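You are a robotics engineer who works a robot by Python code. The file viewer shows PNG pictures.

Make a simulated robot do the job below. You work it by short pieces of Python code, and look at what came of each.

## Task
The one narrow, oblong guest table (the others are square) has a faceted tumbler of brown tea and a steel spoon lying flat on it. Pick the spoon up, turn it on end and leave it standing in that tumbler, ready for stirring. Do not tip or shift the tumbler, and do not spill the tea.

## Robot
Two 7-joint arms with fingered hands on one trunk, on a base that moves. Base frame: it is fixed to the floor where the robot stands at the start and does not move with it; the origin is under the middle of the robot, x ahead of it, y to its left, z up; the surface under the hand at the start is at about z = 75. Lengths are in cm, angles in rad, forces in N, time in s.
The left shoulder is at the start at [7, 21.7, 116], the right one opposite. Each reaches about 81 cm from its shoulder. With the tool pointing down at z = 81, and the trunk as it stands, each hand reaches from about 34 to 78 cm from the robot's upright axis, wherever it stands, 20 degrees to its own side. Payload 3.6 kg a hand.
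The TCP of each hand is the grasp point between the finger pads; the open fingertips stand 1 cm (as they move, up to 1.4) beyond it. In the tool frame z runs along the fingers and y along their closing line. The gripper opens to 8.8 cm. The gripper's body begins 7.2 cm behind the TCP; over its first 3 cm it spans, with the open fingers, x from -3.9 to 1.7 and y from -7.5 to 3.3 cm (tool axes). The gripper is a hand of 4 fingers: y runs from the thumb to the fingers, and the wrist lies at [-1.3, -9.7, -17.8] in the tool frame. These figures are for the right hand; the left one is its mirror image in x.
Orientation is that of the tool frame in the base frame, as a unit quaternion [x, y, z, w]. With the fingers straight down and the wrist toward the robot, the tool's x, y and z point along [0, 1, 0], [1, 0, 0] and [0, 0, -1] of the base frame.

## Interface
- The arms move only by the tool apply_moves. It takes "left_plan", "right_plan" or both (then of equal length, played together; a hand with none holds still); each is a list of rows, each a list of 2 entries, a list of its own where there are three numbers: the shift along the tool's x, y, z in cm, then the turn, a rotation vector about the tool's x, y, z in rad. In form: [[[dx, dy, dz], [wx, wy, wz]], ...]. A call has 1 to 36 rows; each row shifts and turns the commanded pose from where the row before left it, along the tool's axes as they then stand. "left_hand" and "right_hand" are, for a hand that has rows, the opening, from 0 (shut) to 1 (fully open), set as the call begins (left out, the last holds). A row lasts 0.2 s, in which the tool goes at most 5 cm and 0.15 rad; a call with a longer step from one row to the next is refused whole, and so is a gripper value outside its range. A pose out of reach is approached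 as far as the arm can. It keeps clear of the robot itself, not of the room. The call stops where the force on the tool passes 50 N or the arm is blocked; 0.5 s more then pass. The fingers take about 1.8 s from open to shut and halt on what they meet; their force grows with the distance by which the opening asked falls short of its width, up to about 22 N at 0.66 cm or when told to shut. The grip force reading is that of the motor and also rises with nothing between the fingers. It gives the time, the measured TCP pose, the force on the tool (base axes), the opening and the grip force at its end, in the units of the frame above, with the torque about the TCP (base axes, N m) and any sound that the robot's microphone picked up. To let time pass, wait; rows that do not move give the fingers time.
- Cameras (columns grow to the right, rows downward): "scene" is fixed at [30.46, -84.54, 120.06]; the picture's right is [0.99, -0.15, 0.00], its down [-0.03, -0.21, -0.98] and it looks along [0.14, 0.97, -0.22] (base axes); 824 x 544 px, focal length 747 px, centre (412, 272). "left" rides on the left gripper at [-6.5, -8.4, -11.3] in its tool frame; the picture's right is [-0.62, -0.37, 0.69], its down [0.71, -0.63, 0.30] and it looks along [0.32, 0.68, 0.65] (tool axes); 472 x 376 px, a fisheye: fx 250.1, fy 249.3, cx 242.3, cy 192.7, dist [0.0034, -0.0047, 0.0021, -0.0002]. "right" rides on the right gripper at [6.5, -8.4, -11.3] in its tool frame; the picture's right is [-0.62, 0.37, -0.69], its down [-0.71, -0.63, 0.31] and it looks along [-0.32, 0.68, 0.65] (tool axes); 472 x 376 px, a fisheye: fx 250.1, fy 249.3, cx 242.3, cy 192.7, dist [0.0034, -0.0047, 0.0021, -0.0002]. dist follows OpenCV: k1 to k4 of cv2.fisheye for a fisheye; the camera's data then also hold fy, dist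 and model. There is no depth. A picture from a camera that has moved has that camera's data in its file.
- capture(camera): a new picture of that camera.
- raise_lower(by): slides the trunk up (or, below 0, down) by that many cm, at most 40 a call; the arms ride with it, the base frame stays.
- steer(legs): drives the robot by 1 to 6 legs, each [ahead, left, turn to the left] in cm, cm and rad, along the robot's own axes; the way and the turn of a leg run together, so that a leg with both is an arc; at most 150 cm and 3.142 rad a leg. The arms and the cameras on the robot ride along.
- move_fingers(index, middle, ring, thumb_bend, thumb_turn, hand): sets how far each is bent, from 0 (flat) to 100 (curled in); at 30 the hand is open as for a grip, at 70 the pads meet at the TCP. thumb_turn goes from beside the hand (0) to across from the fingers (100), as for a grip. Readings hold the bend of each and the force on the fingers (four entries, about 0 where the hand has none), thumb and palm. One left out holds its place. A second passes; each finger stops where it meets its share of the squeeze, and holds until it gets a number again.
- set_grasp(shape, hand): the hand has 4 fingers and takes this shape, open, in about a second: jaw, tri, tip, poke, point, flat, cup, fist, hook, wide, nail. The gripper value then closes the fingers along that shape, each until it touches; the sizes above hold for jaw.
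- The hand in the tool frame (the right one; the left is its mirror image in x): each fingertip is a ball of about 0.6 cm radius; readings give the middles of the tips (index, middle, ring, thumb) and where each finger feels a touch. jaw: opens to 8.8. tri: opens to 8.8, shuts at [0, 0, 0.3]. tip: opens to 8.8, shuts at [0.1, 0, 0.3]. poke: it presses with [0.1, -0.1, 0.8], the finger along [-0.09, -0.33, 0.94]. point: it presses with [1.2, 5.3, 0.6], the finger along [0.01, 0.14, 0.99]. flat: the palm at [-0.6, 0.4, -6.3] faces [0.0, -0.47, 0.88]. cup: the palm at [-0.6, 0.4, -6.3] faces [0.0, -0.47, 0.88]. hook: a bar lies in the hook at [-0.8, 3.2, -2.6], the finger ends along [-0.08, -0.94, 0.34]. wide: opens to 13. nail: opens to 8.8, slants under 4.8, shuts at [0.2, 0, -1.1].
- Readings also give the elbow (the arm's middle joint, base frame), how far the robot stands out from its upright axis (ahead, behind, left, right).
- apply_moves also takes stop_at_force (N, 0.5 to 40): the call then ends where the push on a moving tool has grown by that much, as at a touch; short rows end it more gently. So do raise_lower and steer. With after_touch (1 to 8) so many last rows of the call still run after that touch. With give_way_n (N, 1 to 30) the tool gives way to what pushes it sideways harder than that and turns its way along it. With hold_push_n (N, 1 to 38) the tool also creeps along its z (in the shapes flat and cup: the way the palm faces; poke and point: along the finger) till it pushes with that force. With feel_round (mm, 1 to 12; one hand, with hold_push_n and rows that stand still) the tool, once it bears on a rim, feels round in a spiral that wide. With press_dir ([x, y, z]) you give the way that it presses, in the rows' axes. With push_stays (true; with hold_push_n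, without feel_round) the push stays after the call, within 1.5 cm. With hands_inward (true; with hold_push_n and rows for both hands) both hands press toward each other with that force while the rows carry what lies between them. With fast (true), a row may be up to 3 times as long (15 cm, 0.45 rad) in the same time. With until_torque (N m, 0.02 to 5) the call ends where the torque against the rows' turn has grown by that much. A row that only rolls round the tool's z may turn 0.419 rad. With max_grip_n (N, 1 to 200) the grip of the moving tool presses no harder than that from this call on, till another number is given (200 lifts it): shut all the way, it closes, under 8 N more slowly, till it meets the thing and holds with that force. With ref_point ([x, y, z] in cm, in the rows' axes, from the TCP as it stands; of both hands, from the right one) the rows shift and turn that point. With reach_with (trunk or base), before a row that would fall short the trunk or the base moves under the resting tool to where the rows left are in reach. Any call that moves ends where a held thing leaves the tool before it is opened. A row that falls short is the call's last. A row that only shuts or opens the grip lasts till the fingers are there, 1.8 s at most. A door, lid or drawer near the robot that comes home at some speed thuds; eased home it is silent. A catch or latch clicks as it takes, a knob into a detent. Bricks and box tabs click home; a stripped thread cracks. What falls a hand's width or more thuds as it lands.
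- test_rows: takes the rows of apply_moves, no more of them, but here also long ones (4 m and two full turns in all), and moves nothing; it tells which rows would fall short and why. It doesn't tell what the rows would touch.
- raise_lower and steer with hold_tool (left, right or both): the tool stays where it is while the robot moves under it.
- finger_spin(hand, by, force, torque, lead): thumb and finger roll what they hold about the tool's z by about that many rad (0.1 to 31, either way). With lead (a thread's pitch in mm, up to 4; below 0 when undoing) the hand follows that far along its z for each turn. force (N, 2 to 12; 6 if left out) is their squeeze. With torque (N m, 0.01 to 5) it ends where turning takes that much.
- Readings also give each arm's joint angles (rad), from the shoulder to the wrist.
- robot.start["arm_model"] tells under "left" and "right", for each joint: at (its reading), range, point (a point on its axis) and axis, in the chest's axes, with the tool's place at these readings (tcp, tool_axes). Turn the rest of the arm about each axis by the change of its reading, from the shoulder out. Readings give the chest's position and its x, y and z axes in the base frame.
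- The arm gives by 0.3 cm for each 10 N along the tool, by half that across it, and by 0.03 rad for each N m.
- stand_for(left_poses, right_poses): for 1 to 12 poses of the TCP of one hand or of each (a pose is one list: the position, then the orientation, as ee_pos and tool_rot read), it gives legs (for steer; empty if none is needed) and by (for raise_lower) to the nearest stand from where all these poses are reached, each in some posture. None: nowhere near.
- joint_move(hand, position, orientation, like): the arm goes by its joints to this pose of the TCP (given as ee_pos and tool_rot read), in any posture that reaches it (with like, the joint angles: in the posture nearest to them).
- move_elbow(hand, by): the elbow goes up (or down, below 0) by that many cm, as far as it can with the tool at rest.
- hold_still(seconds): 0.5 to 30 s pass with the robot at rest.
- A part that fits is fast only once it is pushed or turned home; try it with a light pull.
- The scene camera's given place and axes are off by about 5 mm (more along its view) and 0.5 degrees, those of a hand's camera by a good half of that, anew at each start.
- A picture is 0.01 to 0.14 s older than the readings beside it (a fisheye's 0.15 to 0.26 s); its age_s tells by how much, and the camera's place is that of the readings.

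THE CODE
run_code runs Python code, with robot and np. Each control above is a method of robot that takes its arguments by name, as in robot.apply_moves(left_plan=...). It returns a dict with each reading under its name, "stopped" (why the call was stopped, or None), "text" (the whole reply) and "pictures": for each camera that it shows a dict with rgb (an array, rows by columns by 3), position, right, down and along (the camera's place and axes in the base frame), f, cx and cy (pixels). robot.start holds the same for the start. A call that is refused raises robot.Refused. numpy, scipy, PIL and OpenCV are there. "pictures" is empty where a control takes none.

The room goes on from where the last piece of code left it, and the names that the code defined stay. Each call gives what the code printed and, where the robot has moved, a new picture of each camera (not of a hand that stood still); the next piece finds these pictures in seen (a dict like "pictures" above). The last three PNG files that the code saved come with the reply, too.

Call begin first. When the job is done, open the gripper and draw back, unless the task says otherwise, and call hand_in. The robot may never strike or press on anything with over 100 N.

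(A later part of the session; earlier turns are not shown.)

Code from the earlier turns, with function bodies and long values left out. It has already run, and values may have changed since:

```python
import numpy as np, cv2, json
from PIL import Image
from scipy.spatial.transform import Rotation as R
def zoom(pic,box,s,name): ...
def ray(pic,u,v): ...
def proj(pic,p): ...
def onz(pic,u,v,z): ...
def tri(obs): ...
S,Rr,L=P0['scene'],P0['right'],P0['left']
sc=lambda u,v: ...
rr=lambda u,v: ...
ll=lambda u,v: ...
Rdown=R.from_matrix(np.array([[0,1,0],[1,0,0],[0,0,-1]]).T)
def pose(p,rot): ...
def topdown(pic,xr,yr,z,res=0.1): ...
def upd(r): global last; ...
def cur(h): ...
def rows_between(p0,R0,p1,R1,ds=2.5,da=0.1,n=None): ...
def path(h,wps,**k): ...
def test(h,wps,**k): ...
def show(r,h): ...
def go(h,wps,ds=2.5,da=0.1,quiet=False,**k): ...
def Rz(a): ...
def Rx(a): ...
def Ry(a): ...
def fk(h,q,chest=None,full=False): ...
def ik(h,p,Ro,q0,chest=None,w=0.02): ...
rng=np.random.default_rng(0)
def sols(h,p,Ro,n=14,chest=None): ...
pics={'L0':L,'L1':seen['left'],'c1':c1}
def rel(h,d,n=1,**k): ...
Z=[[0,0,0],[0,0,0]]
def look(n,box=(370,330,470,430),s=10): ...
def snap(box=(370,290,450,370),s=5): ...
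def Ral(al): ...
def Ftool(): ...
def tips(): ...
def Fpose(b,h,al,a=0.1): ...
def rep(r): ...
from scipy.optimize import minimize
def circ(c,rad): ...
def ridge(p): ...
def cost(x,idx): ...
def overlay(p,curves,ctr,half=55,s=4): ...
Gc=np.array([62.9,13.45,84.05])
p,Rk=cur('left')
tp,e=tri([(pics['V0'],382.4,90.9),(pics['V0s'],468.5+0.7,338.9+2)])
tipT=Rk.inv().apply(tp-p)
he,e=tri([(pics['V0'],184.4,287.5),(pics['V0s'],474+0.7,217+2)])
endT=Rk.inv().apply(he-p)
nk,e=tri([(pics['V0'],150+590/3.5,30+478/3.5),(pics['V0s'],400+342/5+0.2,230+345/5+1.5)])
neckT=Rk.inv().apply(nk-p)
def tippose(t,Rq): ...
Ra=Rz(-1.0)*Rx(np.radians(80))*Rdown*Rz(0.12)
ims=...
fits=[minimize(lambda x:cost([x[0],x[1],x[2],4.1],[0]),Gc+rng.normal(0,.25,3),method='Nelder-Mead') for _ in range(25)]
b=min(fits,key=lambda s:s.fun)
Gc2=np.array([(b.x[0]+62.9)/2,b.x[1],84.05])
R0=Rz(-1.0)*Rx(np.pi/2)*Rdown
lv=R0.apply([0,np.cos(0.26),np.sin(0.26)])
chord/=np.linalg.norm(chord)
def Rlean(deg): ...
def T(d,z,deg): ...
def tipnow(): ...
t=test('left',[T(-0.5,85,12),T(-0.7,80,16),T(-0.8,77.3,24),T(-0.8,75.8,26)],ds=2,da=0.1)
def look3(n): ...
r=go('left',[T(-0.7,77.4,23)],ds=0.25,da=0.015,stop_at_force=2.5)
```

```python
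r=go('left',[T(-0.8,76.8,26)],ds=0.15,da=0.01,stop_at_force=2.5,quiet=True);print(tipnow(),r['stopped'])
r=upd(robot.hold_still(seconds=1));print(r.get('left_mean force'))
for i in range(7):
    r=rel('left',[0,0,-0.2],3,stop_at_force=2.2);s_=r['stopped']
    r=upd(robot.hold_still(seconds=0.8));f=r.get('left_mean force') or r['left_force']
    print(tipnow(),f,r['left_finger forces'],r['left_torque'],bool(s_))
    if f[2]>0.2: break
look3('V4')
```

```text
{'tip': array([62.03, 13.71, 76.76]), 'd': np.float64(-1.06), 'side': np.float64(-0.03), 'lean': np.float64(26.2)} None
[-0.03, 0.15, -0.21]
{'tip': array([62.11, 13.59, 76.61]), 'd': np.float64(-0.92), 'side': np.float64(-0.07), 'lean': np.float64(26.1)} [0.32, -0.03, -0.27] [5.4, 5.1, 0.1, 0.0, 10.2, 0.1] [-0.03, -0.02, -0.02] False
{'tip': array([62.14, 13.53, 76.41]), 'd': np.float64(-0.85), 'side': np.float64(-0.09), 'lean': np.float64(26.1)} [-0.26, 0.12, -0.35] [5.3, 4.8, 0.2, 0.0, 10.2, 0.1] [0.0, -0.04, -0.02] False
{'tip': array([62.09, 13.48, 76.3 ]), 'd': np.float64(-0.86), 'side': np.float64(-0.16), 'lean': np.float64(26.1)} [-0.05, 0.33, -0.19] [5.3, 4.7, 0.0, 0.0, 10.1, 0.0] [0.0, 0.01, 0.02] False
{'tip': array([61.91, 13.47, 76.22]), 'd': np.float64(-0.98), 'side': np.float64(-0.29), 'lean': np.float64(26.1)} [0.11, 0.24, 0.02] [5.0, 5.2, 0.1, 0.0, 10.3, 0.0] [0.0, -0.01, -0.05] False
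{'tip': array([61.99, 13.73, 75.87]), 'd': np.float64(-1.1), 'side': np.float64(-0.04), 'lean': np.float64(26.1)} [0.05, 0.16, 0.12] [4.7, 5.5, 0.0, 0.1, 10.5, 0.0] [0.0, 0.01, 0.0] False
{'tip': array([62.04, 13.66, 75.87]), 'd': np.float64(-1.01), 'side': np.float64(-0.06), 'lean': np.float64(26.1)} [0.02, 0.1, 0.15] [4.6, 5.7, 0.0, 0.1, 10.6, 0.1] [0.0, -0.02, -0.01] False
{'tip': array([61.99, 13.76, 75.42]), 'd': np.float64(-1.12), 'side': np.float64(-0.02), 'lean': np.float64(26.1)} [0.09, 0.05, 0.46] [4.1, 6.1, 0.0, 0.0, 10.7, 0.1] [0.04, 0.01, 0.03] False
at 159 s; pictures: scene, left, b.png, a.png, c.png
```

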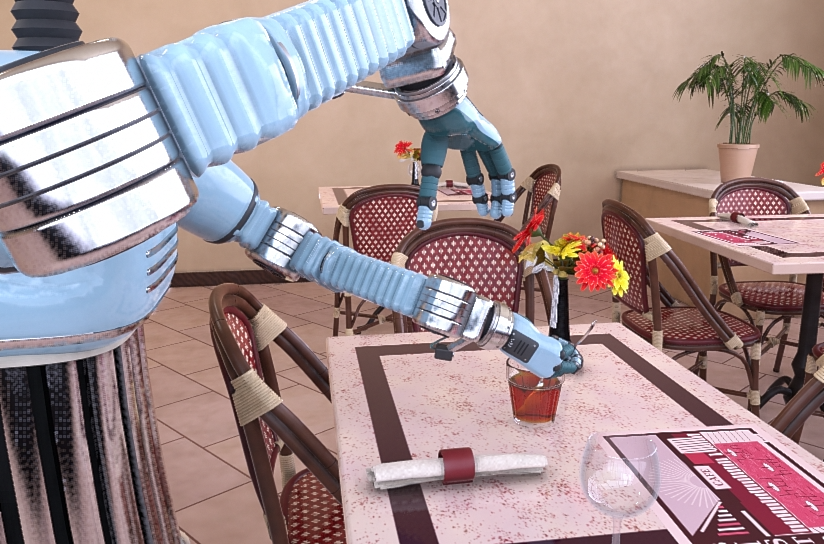

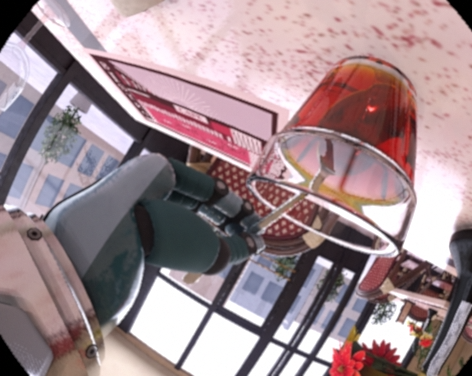

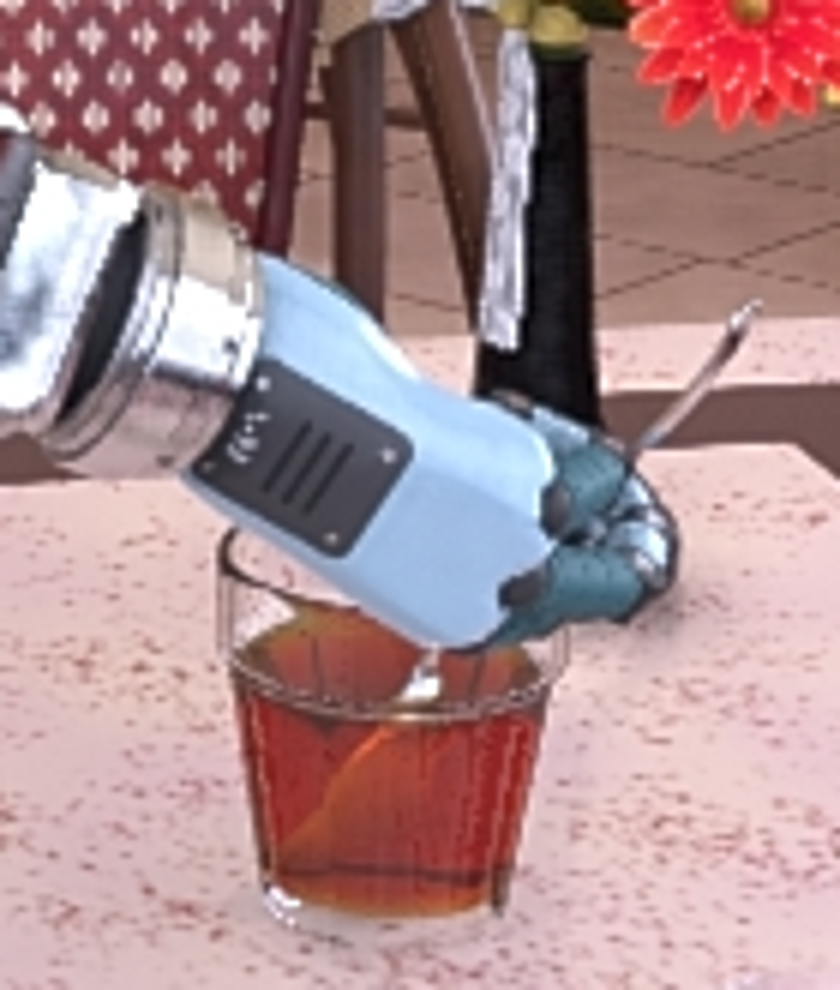

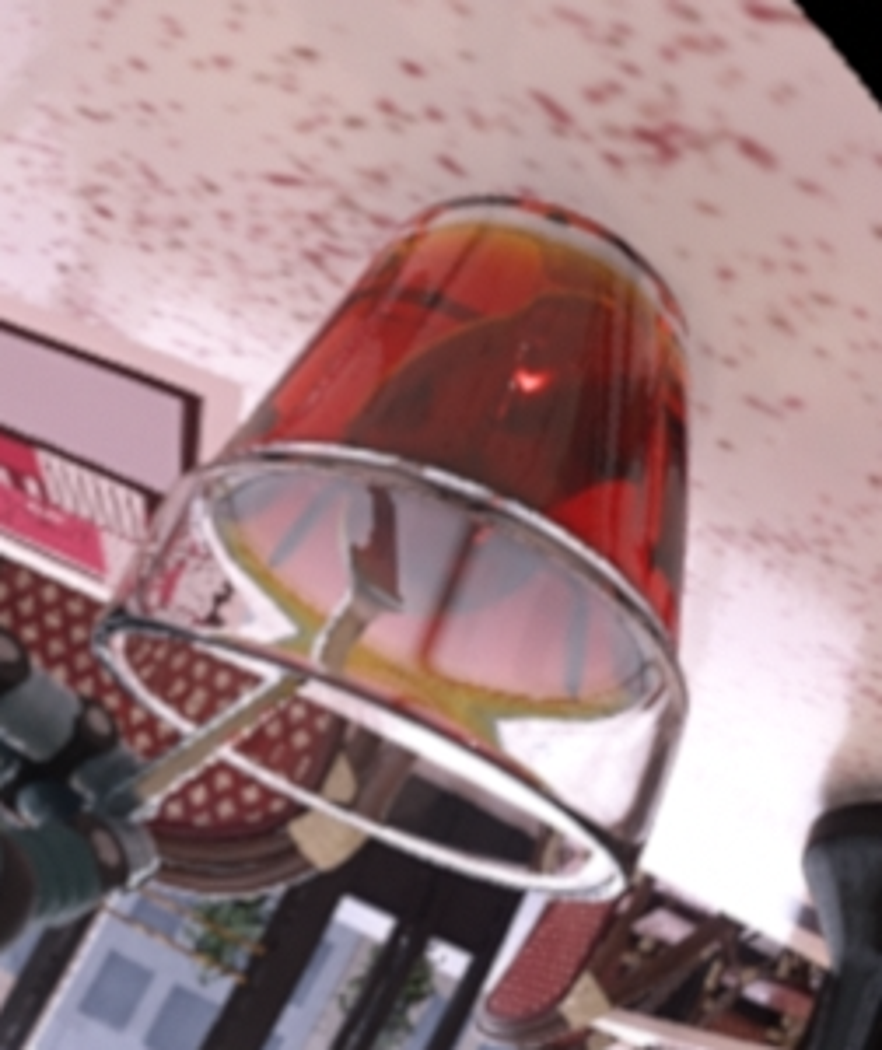

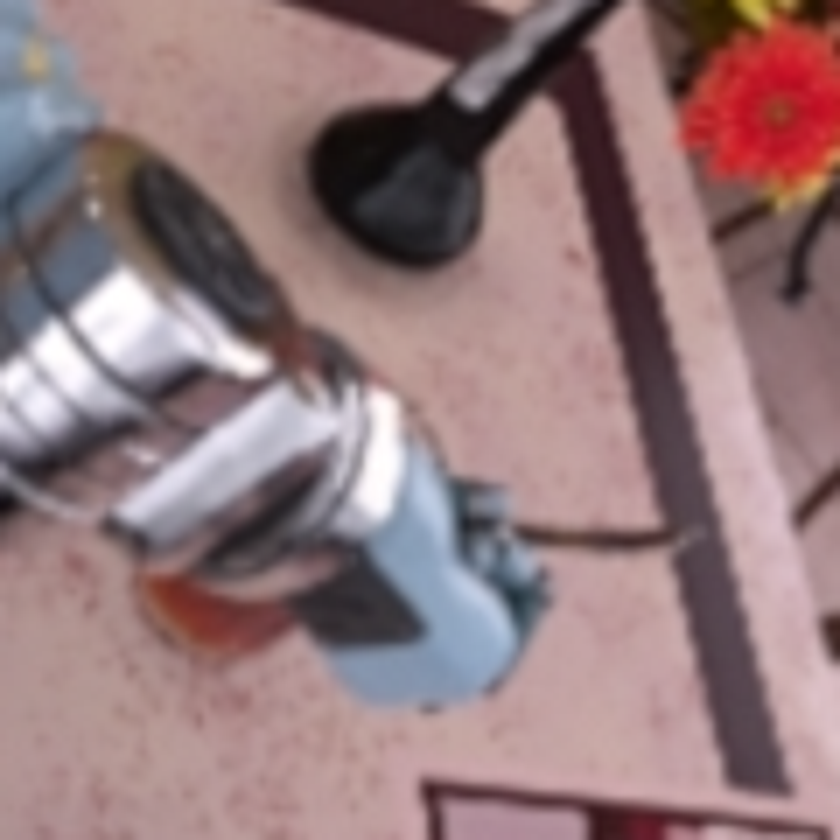

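```python
r=rel('left',[0,0,0.25],3);rep(r);print(tipnow())
r=upd(robot.apply_moves(left_plan=[Z]*4,left_hand=0,max_grip_n=4));rep(r)
for o in (0.07,0.12,0.2,0.34):
    r=upd(robot.apply_moves(left_plan=[Z]*4,left_hand=o));print(o,r['left_gripper_width'],r['left_finger forces'],r.get('left_mean force'),r['stopped'],r.get('sound'))
look3('V5')
```

```text
[[-11.96, 20.56, 10.58], [-12.4, 21.3, 11.68], [-11.69, 20.23, 11.75]] [71.0, 70.0, 100.0, 70.0, 100.0] ff [5.0, 5.4, 0.0, 0.1, 10.4, 0.0] F [0.0, -0.2, 0.7] touch [[-0.72, 0.14, 0.17], [0.66, 0.41, 0.18], None, [0.01, -0.03, 0.21]] w 0.1
{'tip': array([62.04, 13.69, 75.53]), 'd': np.float64(-1.04), 'side': np.float64(-0.04), 'lean': np.float64(26.1)}
[[-12.17, 20.62, 10.61], [-12.57, 21.38, 11.63], [-11.54, 20.23, 11.78]] [70.0, 68.0, 100.0, 70.0, 100.0] ff [1.2, 2.1, 0.0, 0.0, 3.2, 0.0] F [0.1, 0.1, -0.6] touch [[-0.71, 0.2, 0.15], [0.87, 0.4, 0.24], None, [-0.01, 0.03, 0.17]] w 0.0
0.07 0.35 [0.1, 0.0, 0.0, 0.0, 0.1, 0.0] [0.07, -0.19, 0.03] None None
0.12 0.85 [0.1, 0.1, 0.1, 0.1, 0.1, 0.0] [0.11, 0.28, 0.09] None None
0.2 1.52 [0.0, 0.1, 0.0, 0.0, 0.0, 0.0] [-0.02, -0.02, -0.02] None None
0.34 2.67 [0.1, 0.0, 0.0, 0.0, 0.0, 0.0] [0.03, -0.03, 0.04] None None
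at 168 s; pictures: scene, left, b.png, a.png, c.png
```

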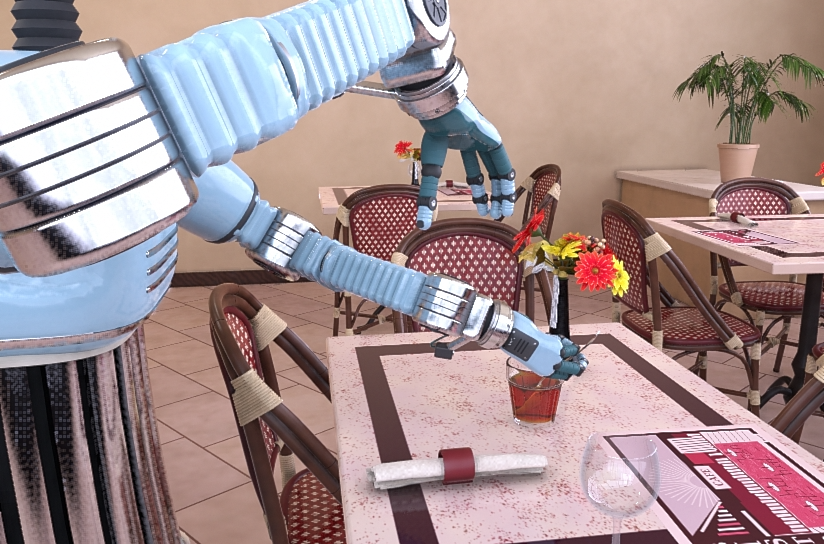

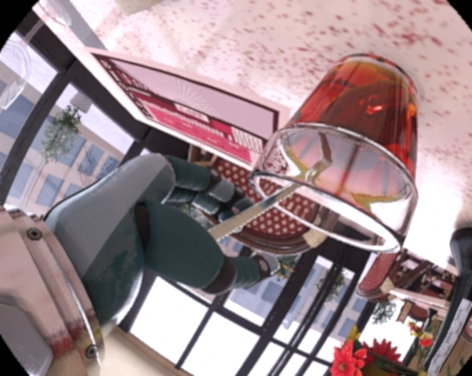

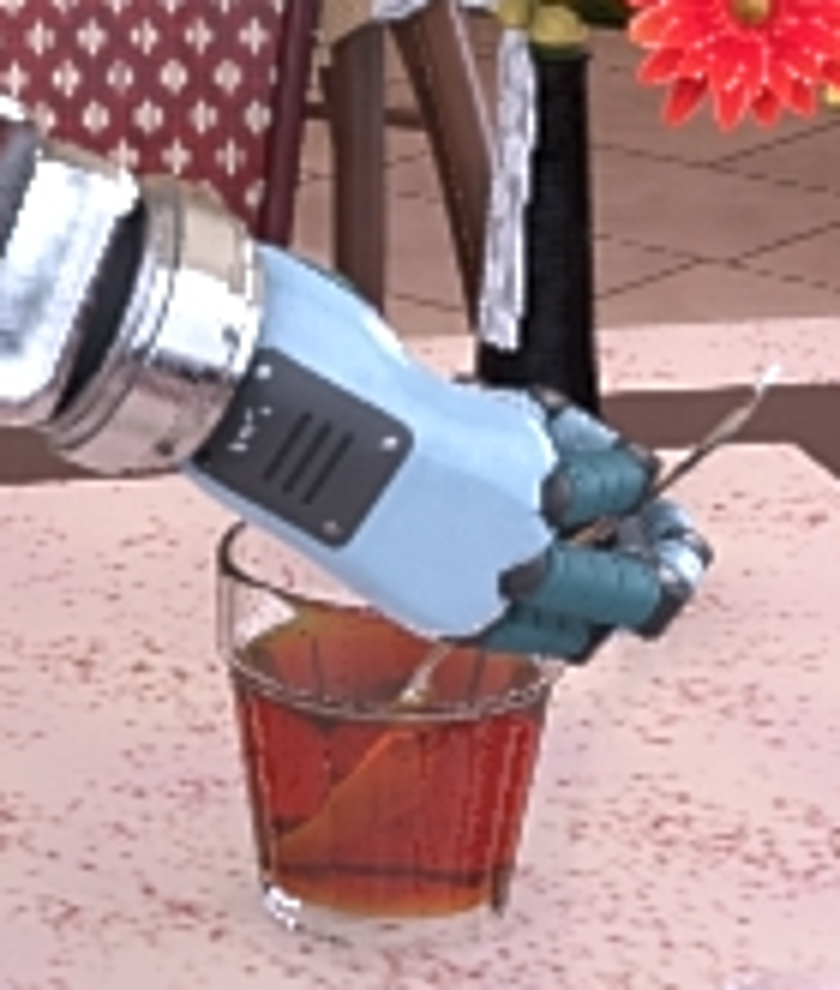

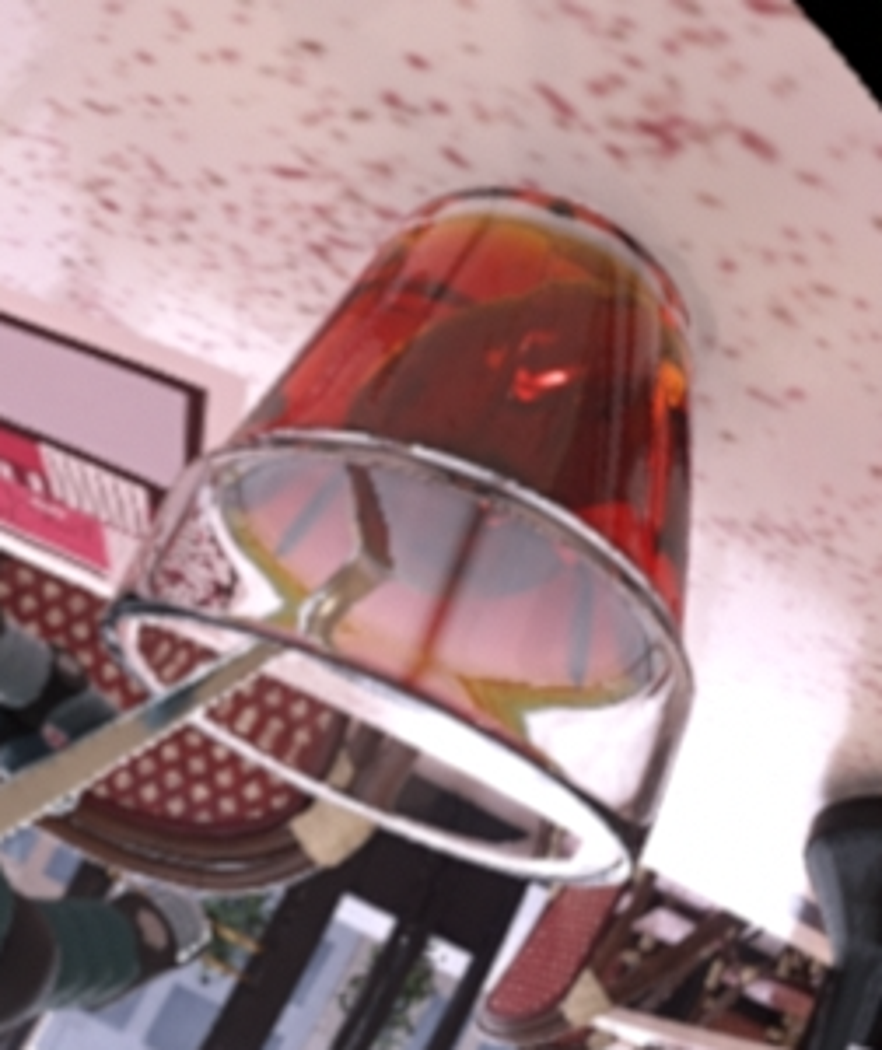

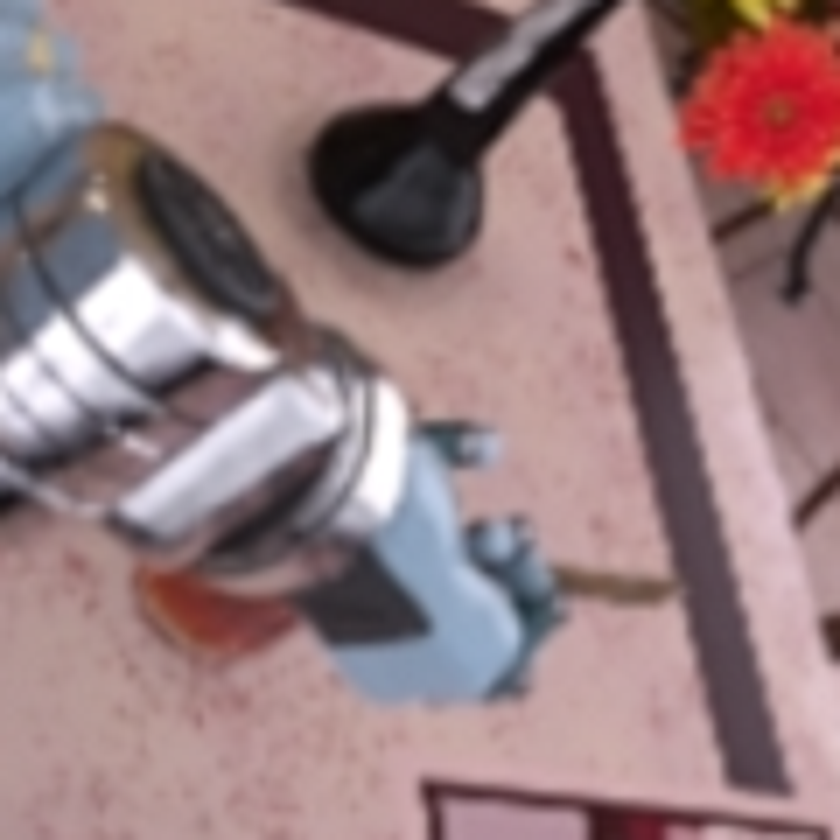

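```python
for o in (0.42,0.52):
    r=upd(robot.apply_moves(left_plan=[Z]*4,left_hand=o));print(o,r['left_gripper_width'],r['left_finger forces'],r.get('left_mean force'),r['stopped'],r['left_fingertips'])
look3('V6')
```

```text
0.42 3.46 [0.0, 0.0, 0.0, 0.1, 0.1, 0.0] [0.08, 0.07, -0.11] None [[-0.81, 2.56, 0.42], [0.72, 2.49, 0.43], [2.04, -0.59, -4.68], [0.06, -2.43, 0.27]]
0.52 4.35 [0.0, 0.1, 0.0, 0.0, 0.1, 0.0] [-0.23, 0.09, 0.06] None [[-0.78, 2.75, 0.47], [0.66, 2.85, 0.4], [2.04, -0.59, -4.68], [0.05, -2.86, 0.27]]
at 170 s; pictures: scene, left, b.png, a.png, c.png
```

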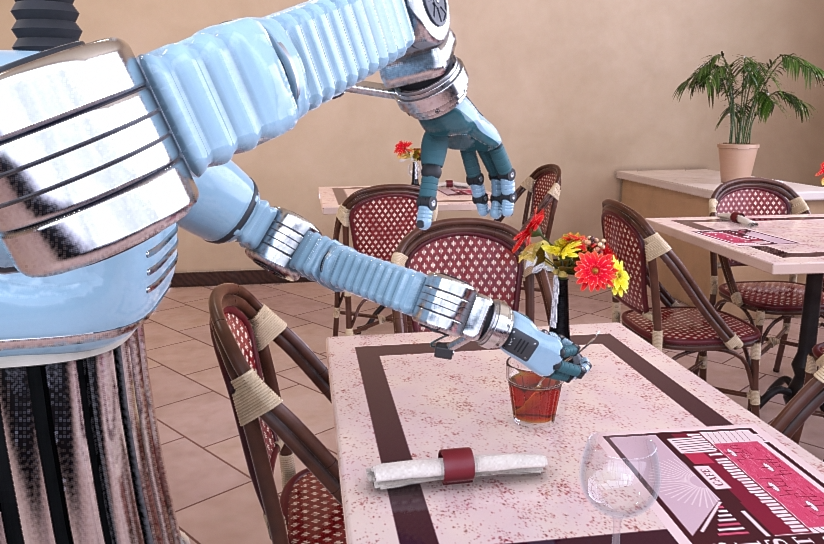

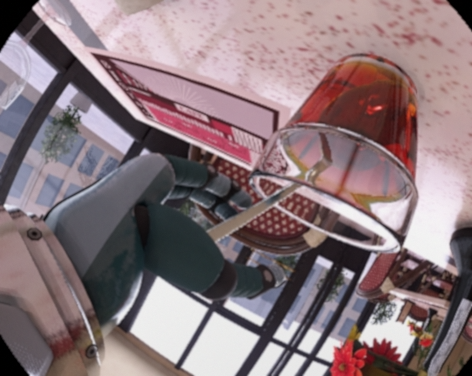

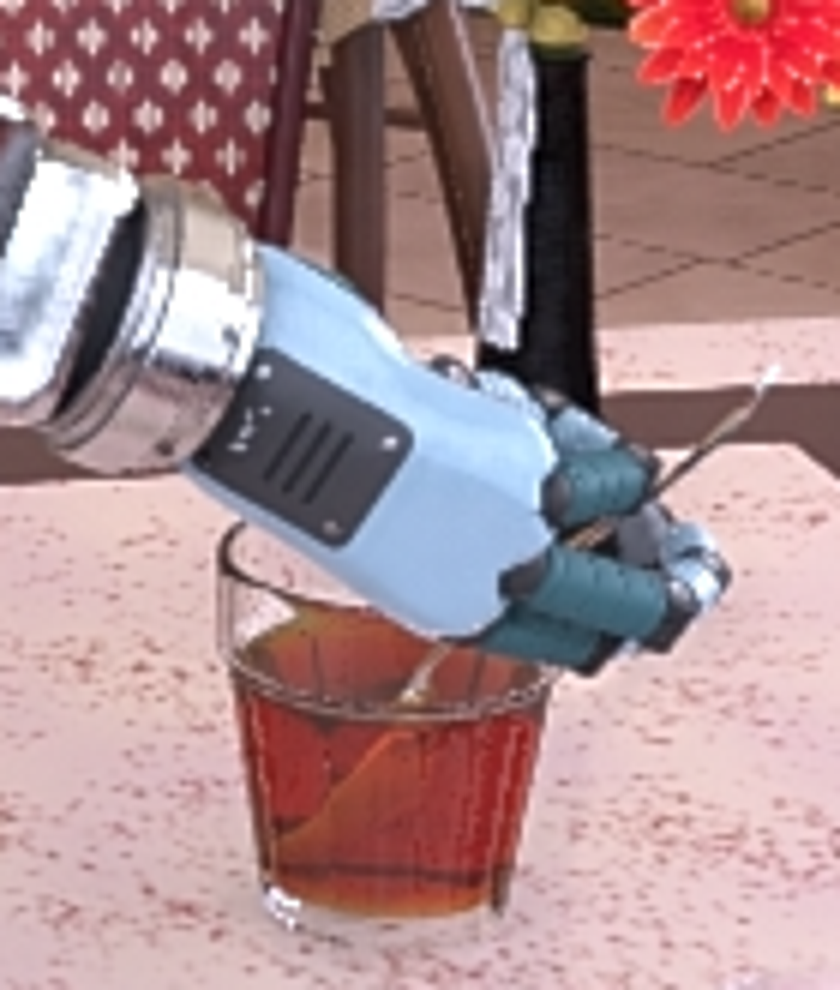

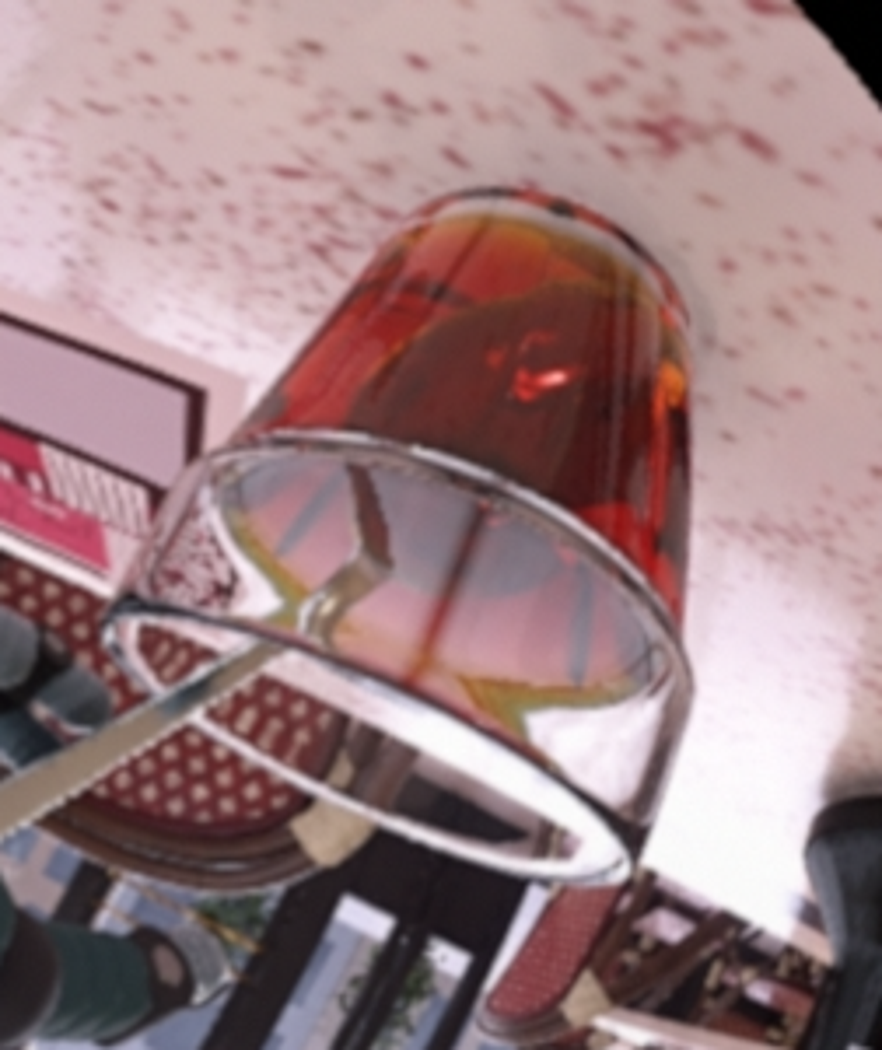

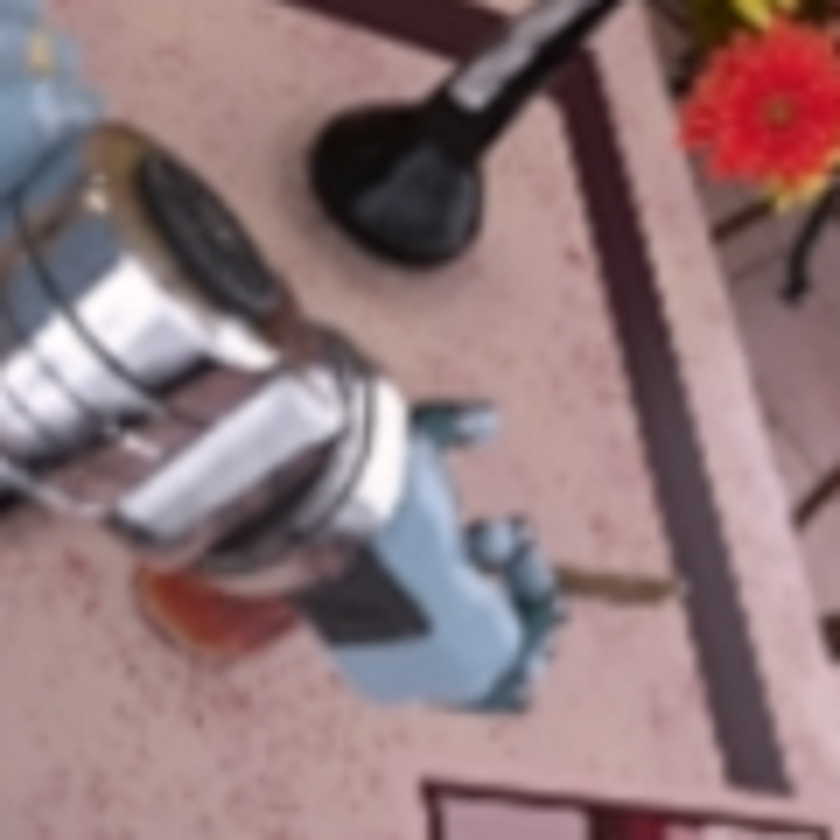

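```python
r=upd(robot.apply_moves(left_plan=[Z]*5,left_hand=0.66));print(r['left_fingertips'],r['left_finger forces'])
p,Rk=cur('left');rim=circ(Gc2,4.1)
d=Rk.apply([0.8,0.3,-8.0]);print(d)
pts=np.array(r['left_fingertips']+[[-2,-3,-5],[-2,0,-6],[-2,3,-4],[-0.8,4.3,-2]])
mins=np.min([[np.linalg.norm(rim-(p+d*s+Rk.apply(q)),axis=1).min() for q in pts] for s in np.linspace(0,1,17)],0);print(mins.round(2))
assert mins[:4].min()>1.3
r=go('left',[(p+d,None)],ds=0.4,stop_at_force=3)
look3('V7')
```

```text
[[-0.87, 3.53, 0.48], [0.69, 3.53, 0.4], [2.04, -0.59, -4.68], [-0.01, -3.64, 0.27]] [0.0, 0.0, 0.0, 0.1, 0.1, 0.0]
[-5.86405716 -5.18604551  1.85681601]
[2.69 3.67 5.46 4.81 2.91 2.76 2.76 3.55]
stopped None t 176.5
  ee_pos [59.99, 5.11, 88.41]
  tool_rot [0.761, 0.053, 0.544, -0.35]
  force [0.3, 0.2, 1.0]
  torque [0.0, 0.02, -0.05]
  gripper_width 5.95
  grip_force 0.1
  finger forces [0.1, 0.0, 0.0, 0.0, 0.0, 0.1]
  fingertips [[-0.87, 3.53, 0.48], [0.69, 3.53, 0.4], [2.04, -0.59, -4.68], [-0.01, -3.64, 0.27]]
  joint angles [0.792, 0.403, -1.255, 1.676, -0.232, -1.216, -0.517]
  elbow [26.38, 29.83, 97.97]
at 177 s; pictures: scene, left, b.png, a.png, c.png
```

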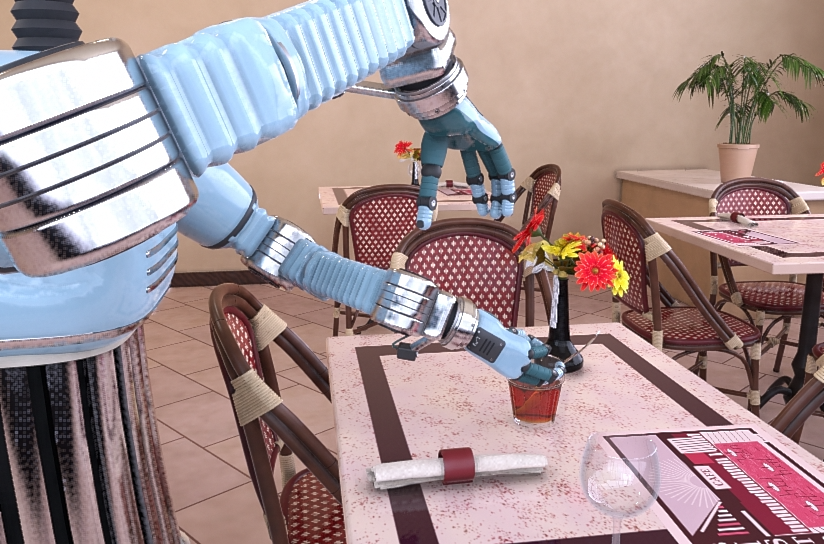

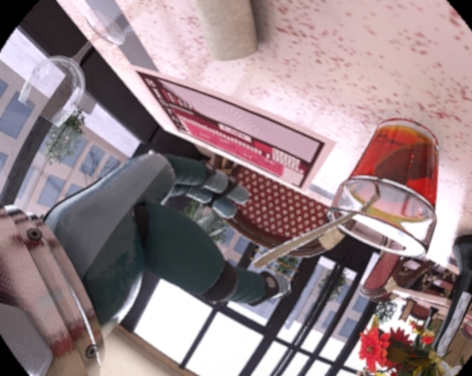

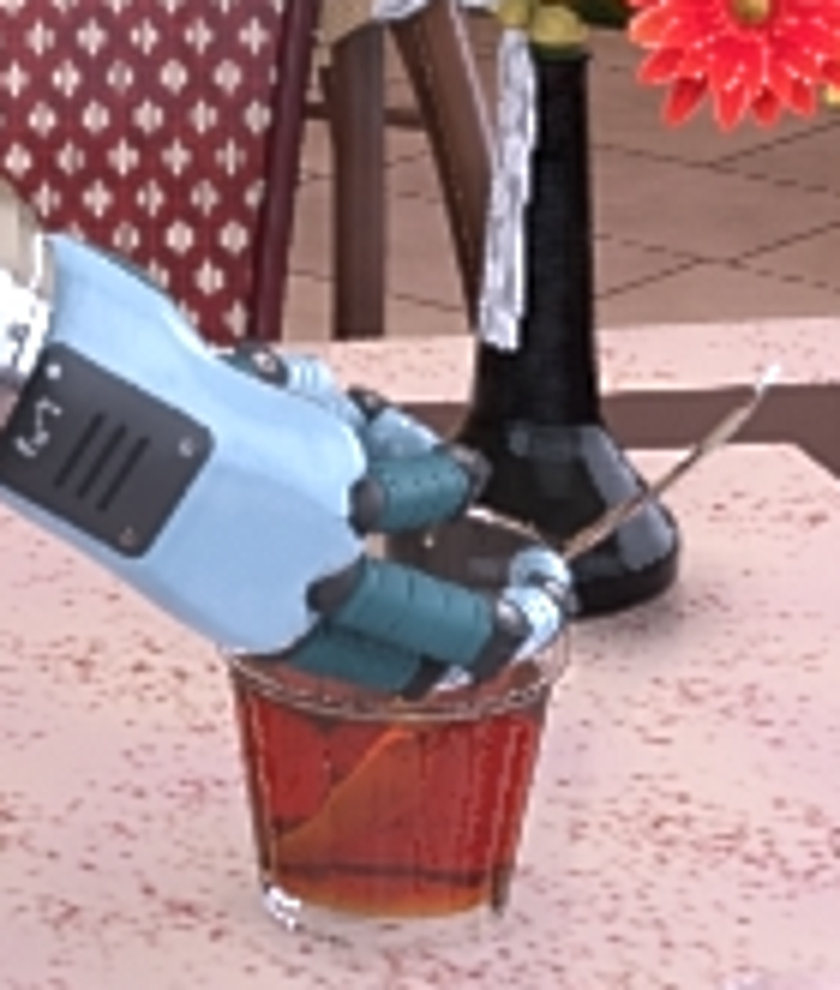

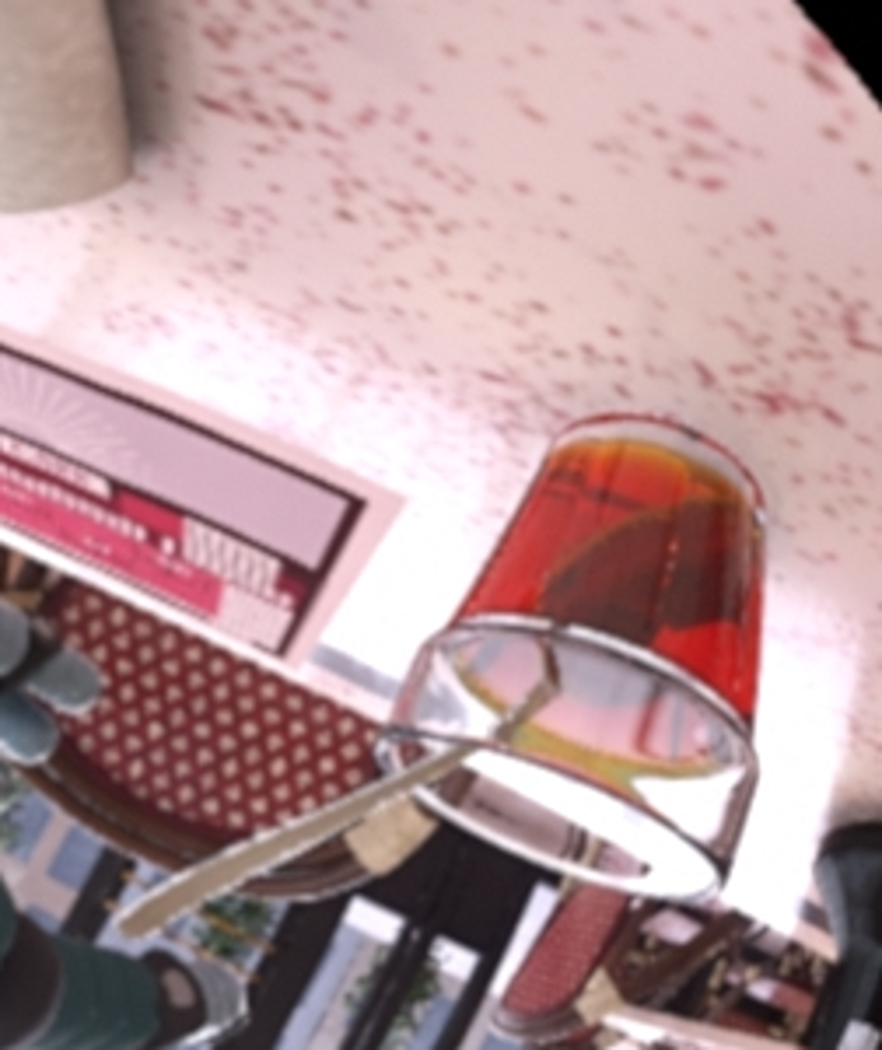

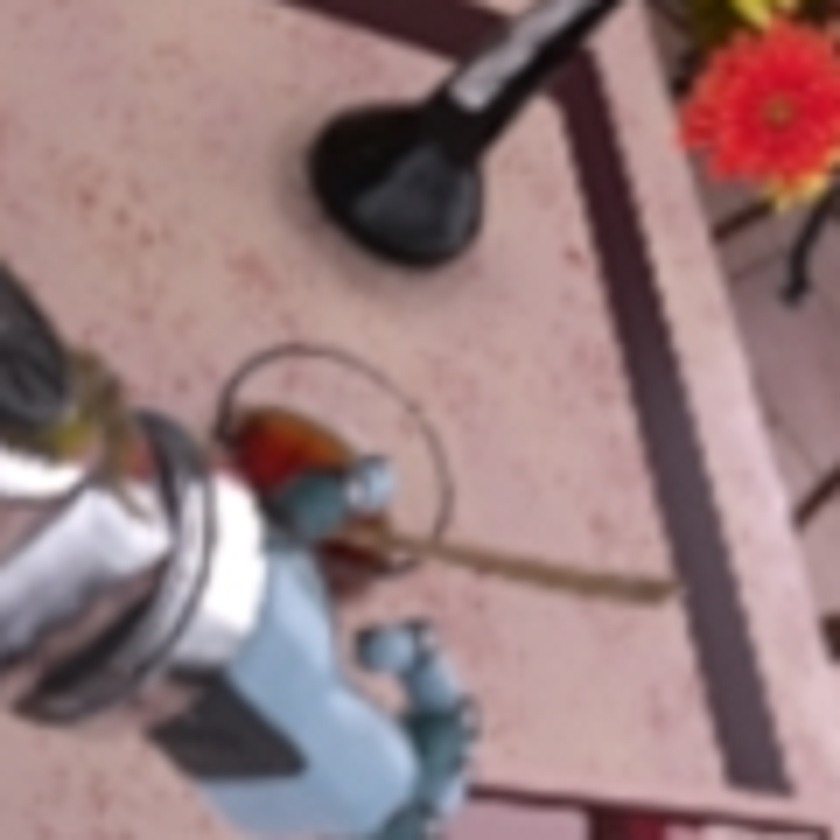

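```python
p,Rk=cur('left')
wps=[(p+[-2.5,-0.5,10],None),([54,16,104],None),([50,28,106],Rz(-0.5)*Rx(0.4)*Rdown)]
t=test('left',wps,ds=3,da=0.15)
r=go('left',wps[:1],ds=1.0,stop_at_force=6,quiet=True);print(r['stopped'])
if t['text'].startswith('every') and not r['stopped']:
    r=go('left',wps[1:],ds=1.5,da=0.07,left_hand=1,max_grip_n=200)
r=upd(robot.hold_still(seconds=4))
n='F'
pics['Fr']=robot.capture(camera='right')['pictures']['right'];pics['F']=robot.capture(camera='left')['pictures']['left'];pics['Fs']=robot.capture(camera='scene')['pictures']['scene']
a=cv2.resize(S['rgb'][310:435,495:615],None,fx=6,fy=6,interpolation=cv2.INTER_CUBIC);b=cv2.resize(pics['Fs']['rgb'][310:435,495:615],None,fx=6,fy=6,interpolation=cv2.INTER_CUBIC)
Image.fromarray(np.hstack([a,b])).save('a.png')
zoom(pics['Fr'],(130,50,250,170),7,'b.png')
c=proj(pics['F'],[64,12,82]).astype(int);print(c);zoom(pics['F'],(c[0]-70,c[1]-70,c[0]+70,c[1]+70),6,'c.png')
```

```text
every row is in reach
left fingertips at the last pose, as now bent (base frame): [[52.9, 25.7, 105.5], [53.5, 26.9, 106.1], [49.6, 28.3, 111.3], [47.0, 29.7, 105.9]]
None
stopped None t 187.0
  ee_pos [50.02, 27.93, 106.12]
  tool_rot [0.844, 0.498, 0.173, -0.103]
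  force [0.7, -1.1, 0.5]
  torque [0.01, 0.0, -0.02]
  gripper_width 8.12
  grip_force 0.1
  finger forces [0.0, 0.0, 0.1, 0.0, 0.0, 0.1]
  fingertips [[-0.72, 4.88, 0.26], [0.71, 5.02, 0.28], [2.04, -0.59, -4.68], [-0.09, -5.06, 0.03]]
  joint angles [0.604, 1.005, -0.239, 2.189, 0.906, -1.597, -0.002]
  elbow [18.03, 44.74, 104.86]
[344  98]
at 192 s; pictures: scene, left, a.png, b.png, c.png
```

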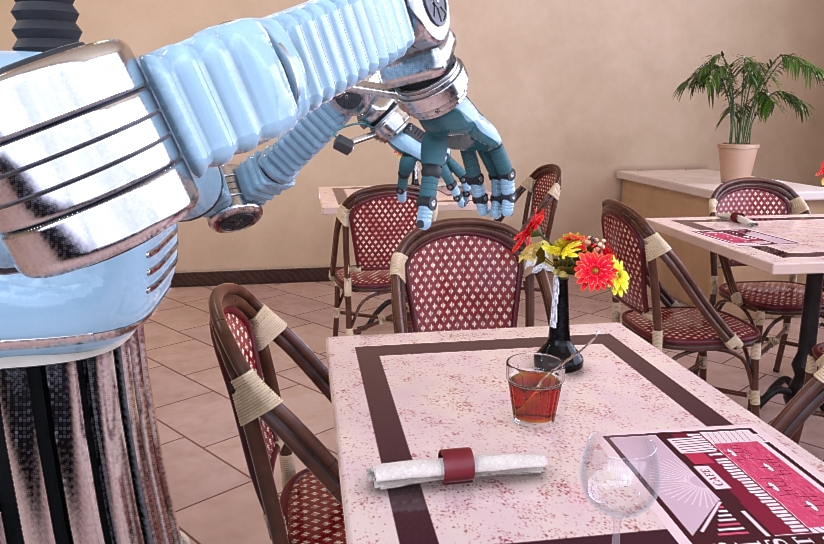

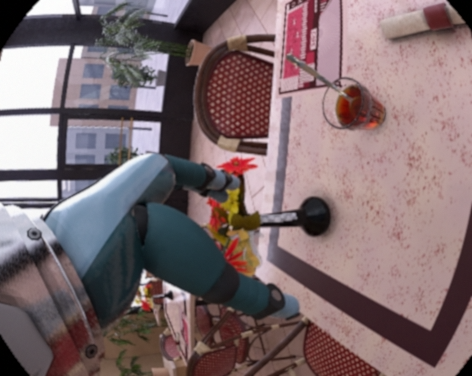

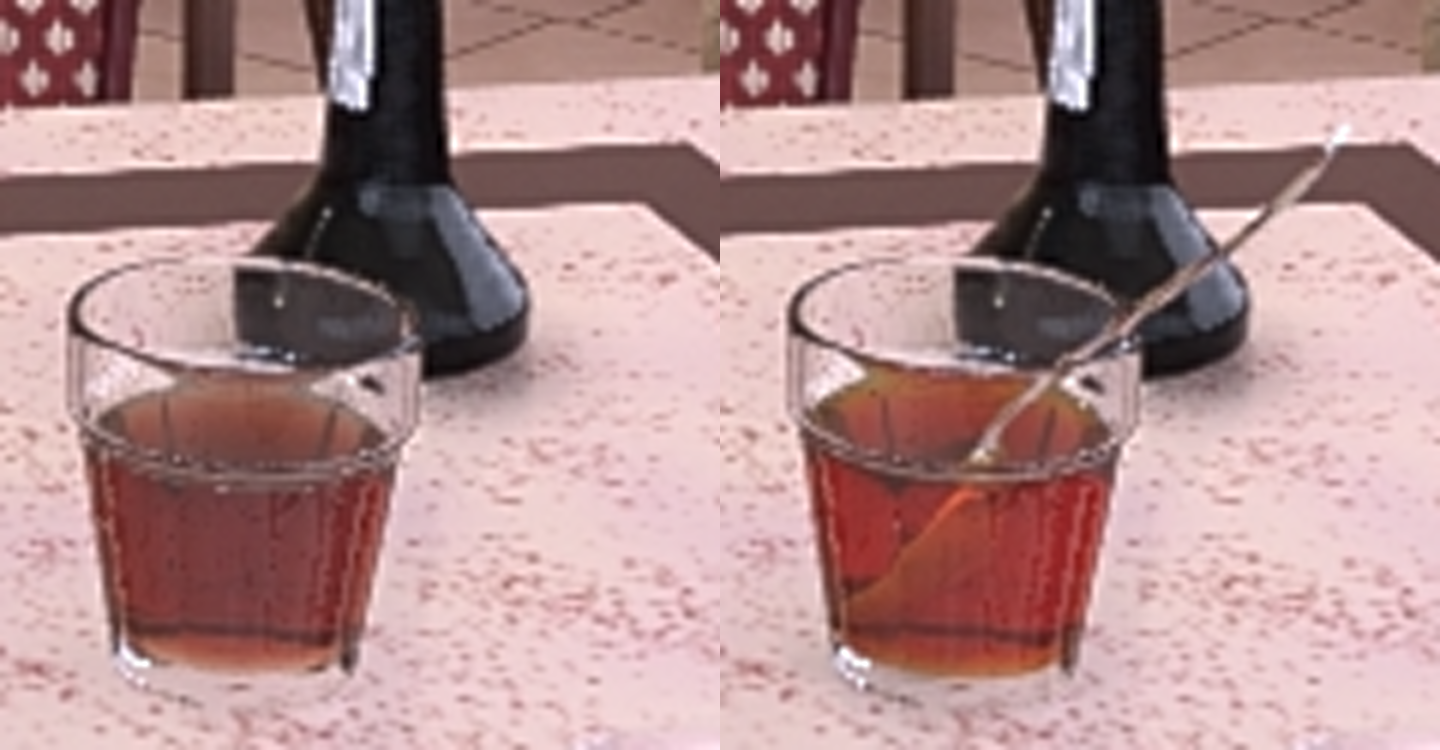

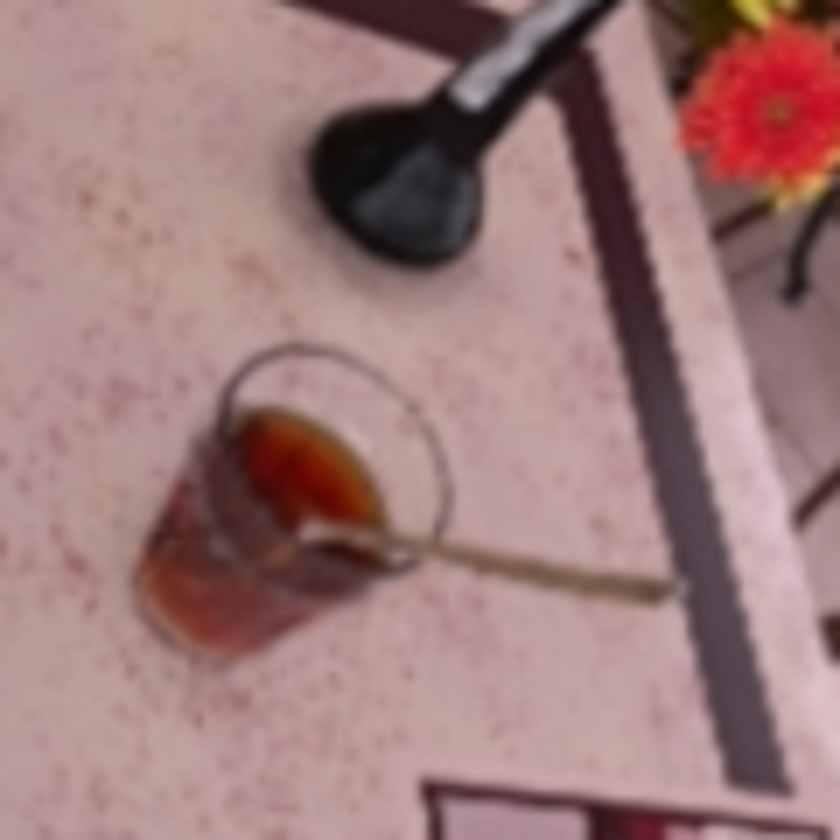

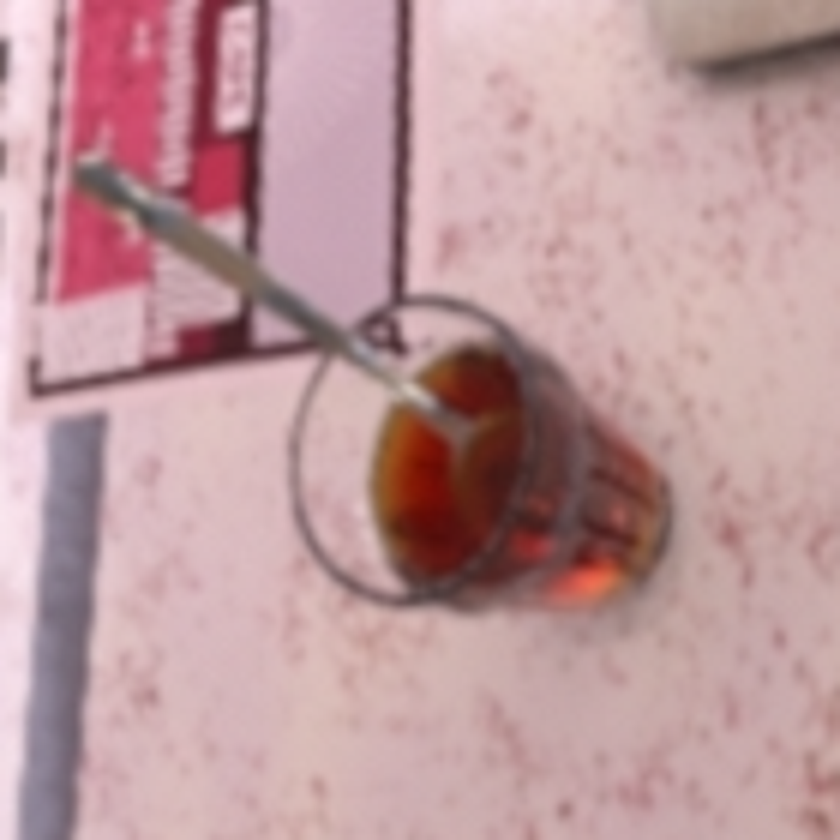

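```python
he,e=tri([(pics['Fs'],495+(1347-720)/6-.5+.7,310+125/6-.5+2),(pics['Fr'],130+680/7-.5,50+592/7-.5),(pics['F'],274+80/6-.5,28+165/6-.5)]);print('end',he,e)
nk,e=tri([(pics['Fs'],495+(985-720)/6+.2,310+452/6+1.5),(pics['F'],274+455/6-.5,28+425/6-.5)]);print('neck',nk,e)
d=(he-nk)/np.linalg.norm(he-nk);print('handle lean',np.degrees(np.arccos(d[2])),np.linalg.norm(he-nk))
hd=np.r_[d[:2],0];hd/=np.linalg.norm(hd)
ang=np.arccos(d[2])-np.radians(6.0)
tip=nk-6.2*(np.sin(ang)*hd+[0,0,np.cos(ang)]);print('tip',tip.round(2),'chord lean',np.degrees(np.arccos(((he-tip)/np.linalg.norm(he-tip))[2])))
r=upd(robot.hold_still(seconds=8))
s2=robot.capture(camera='scene')['pictures']['scene']
g=lambda p,b:cv2.GaussianBlur(p['rgb'][b[1]:b[3],b[0]:b[2]].mean(2).astype(np.float32),(0,0),0.7)
print('spoon drift px',cv2.phaseCorrelate(g(s2,(556,322,606,372)),g(pics['Fs'],(556,322,606,372)))[0])
for nme,bx in dict(glass=(500,350,540,430),vase=(535,280,560,350),napkin=(365,440,555,500),wine=(575,425,665,540),chair=(205,280,335,480)).items():
    print(nme,np.round(cv2.phaseCorrelate(g(s2,bx),g(S,bx))[0],2))
```

```text
end [68.9   5.97 90.7 ] [0.26, 0.31, 0.1]
neck [63.29 11.84 81.33] [0.23, 0.23]
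handle lean 40.91089391843892 12.398624923756671
tip [60.84 14.41 76.25] chord lean 38.91155901580208
spoon drift px (0.016254125596599778, -0.007050610428759541)
glass [0.14 0.11]
vase [ 0.48 -0.03]
napkin [ 0.01 -0.  ]
wine [ 0.01 -0.02]
chair [ 0.5  -0.01]
at 202 s; pictures: scene
```

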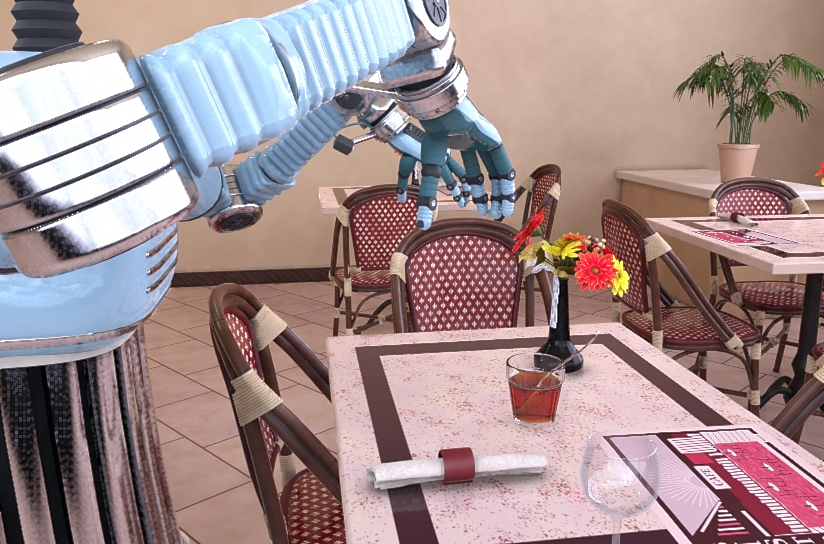

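Request:
hand_in()

```text
Handed in.
```

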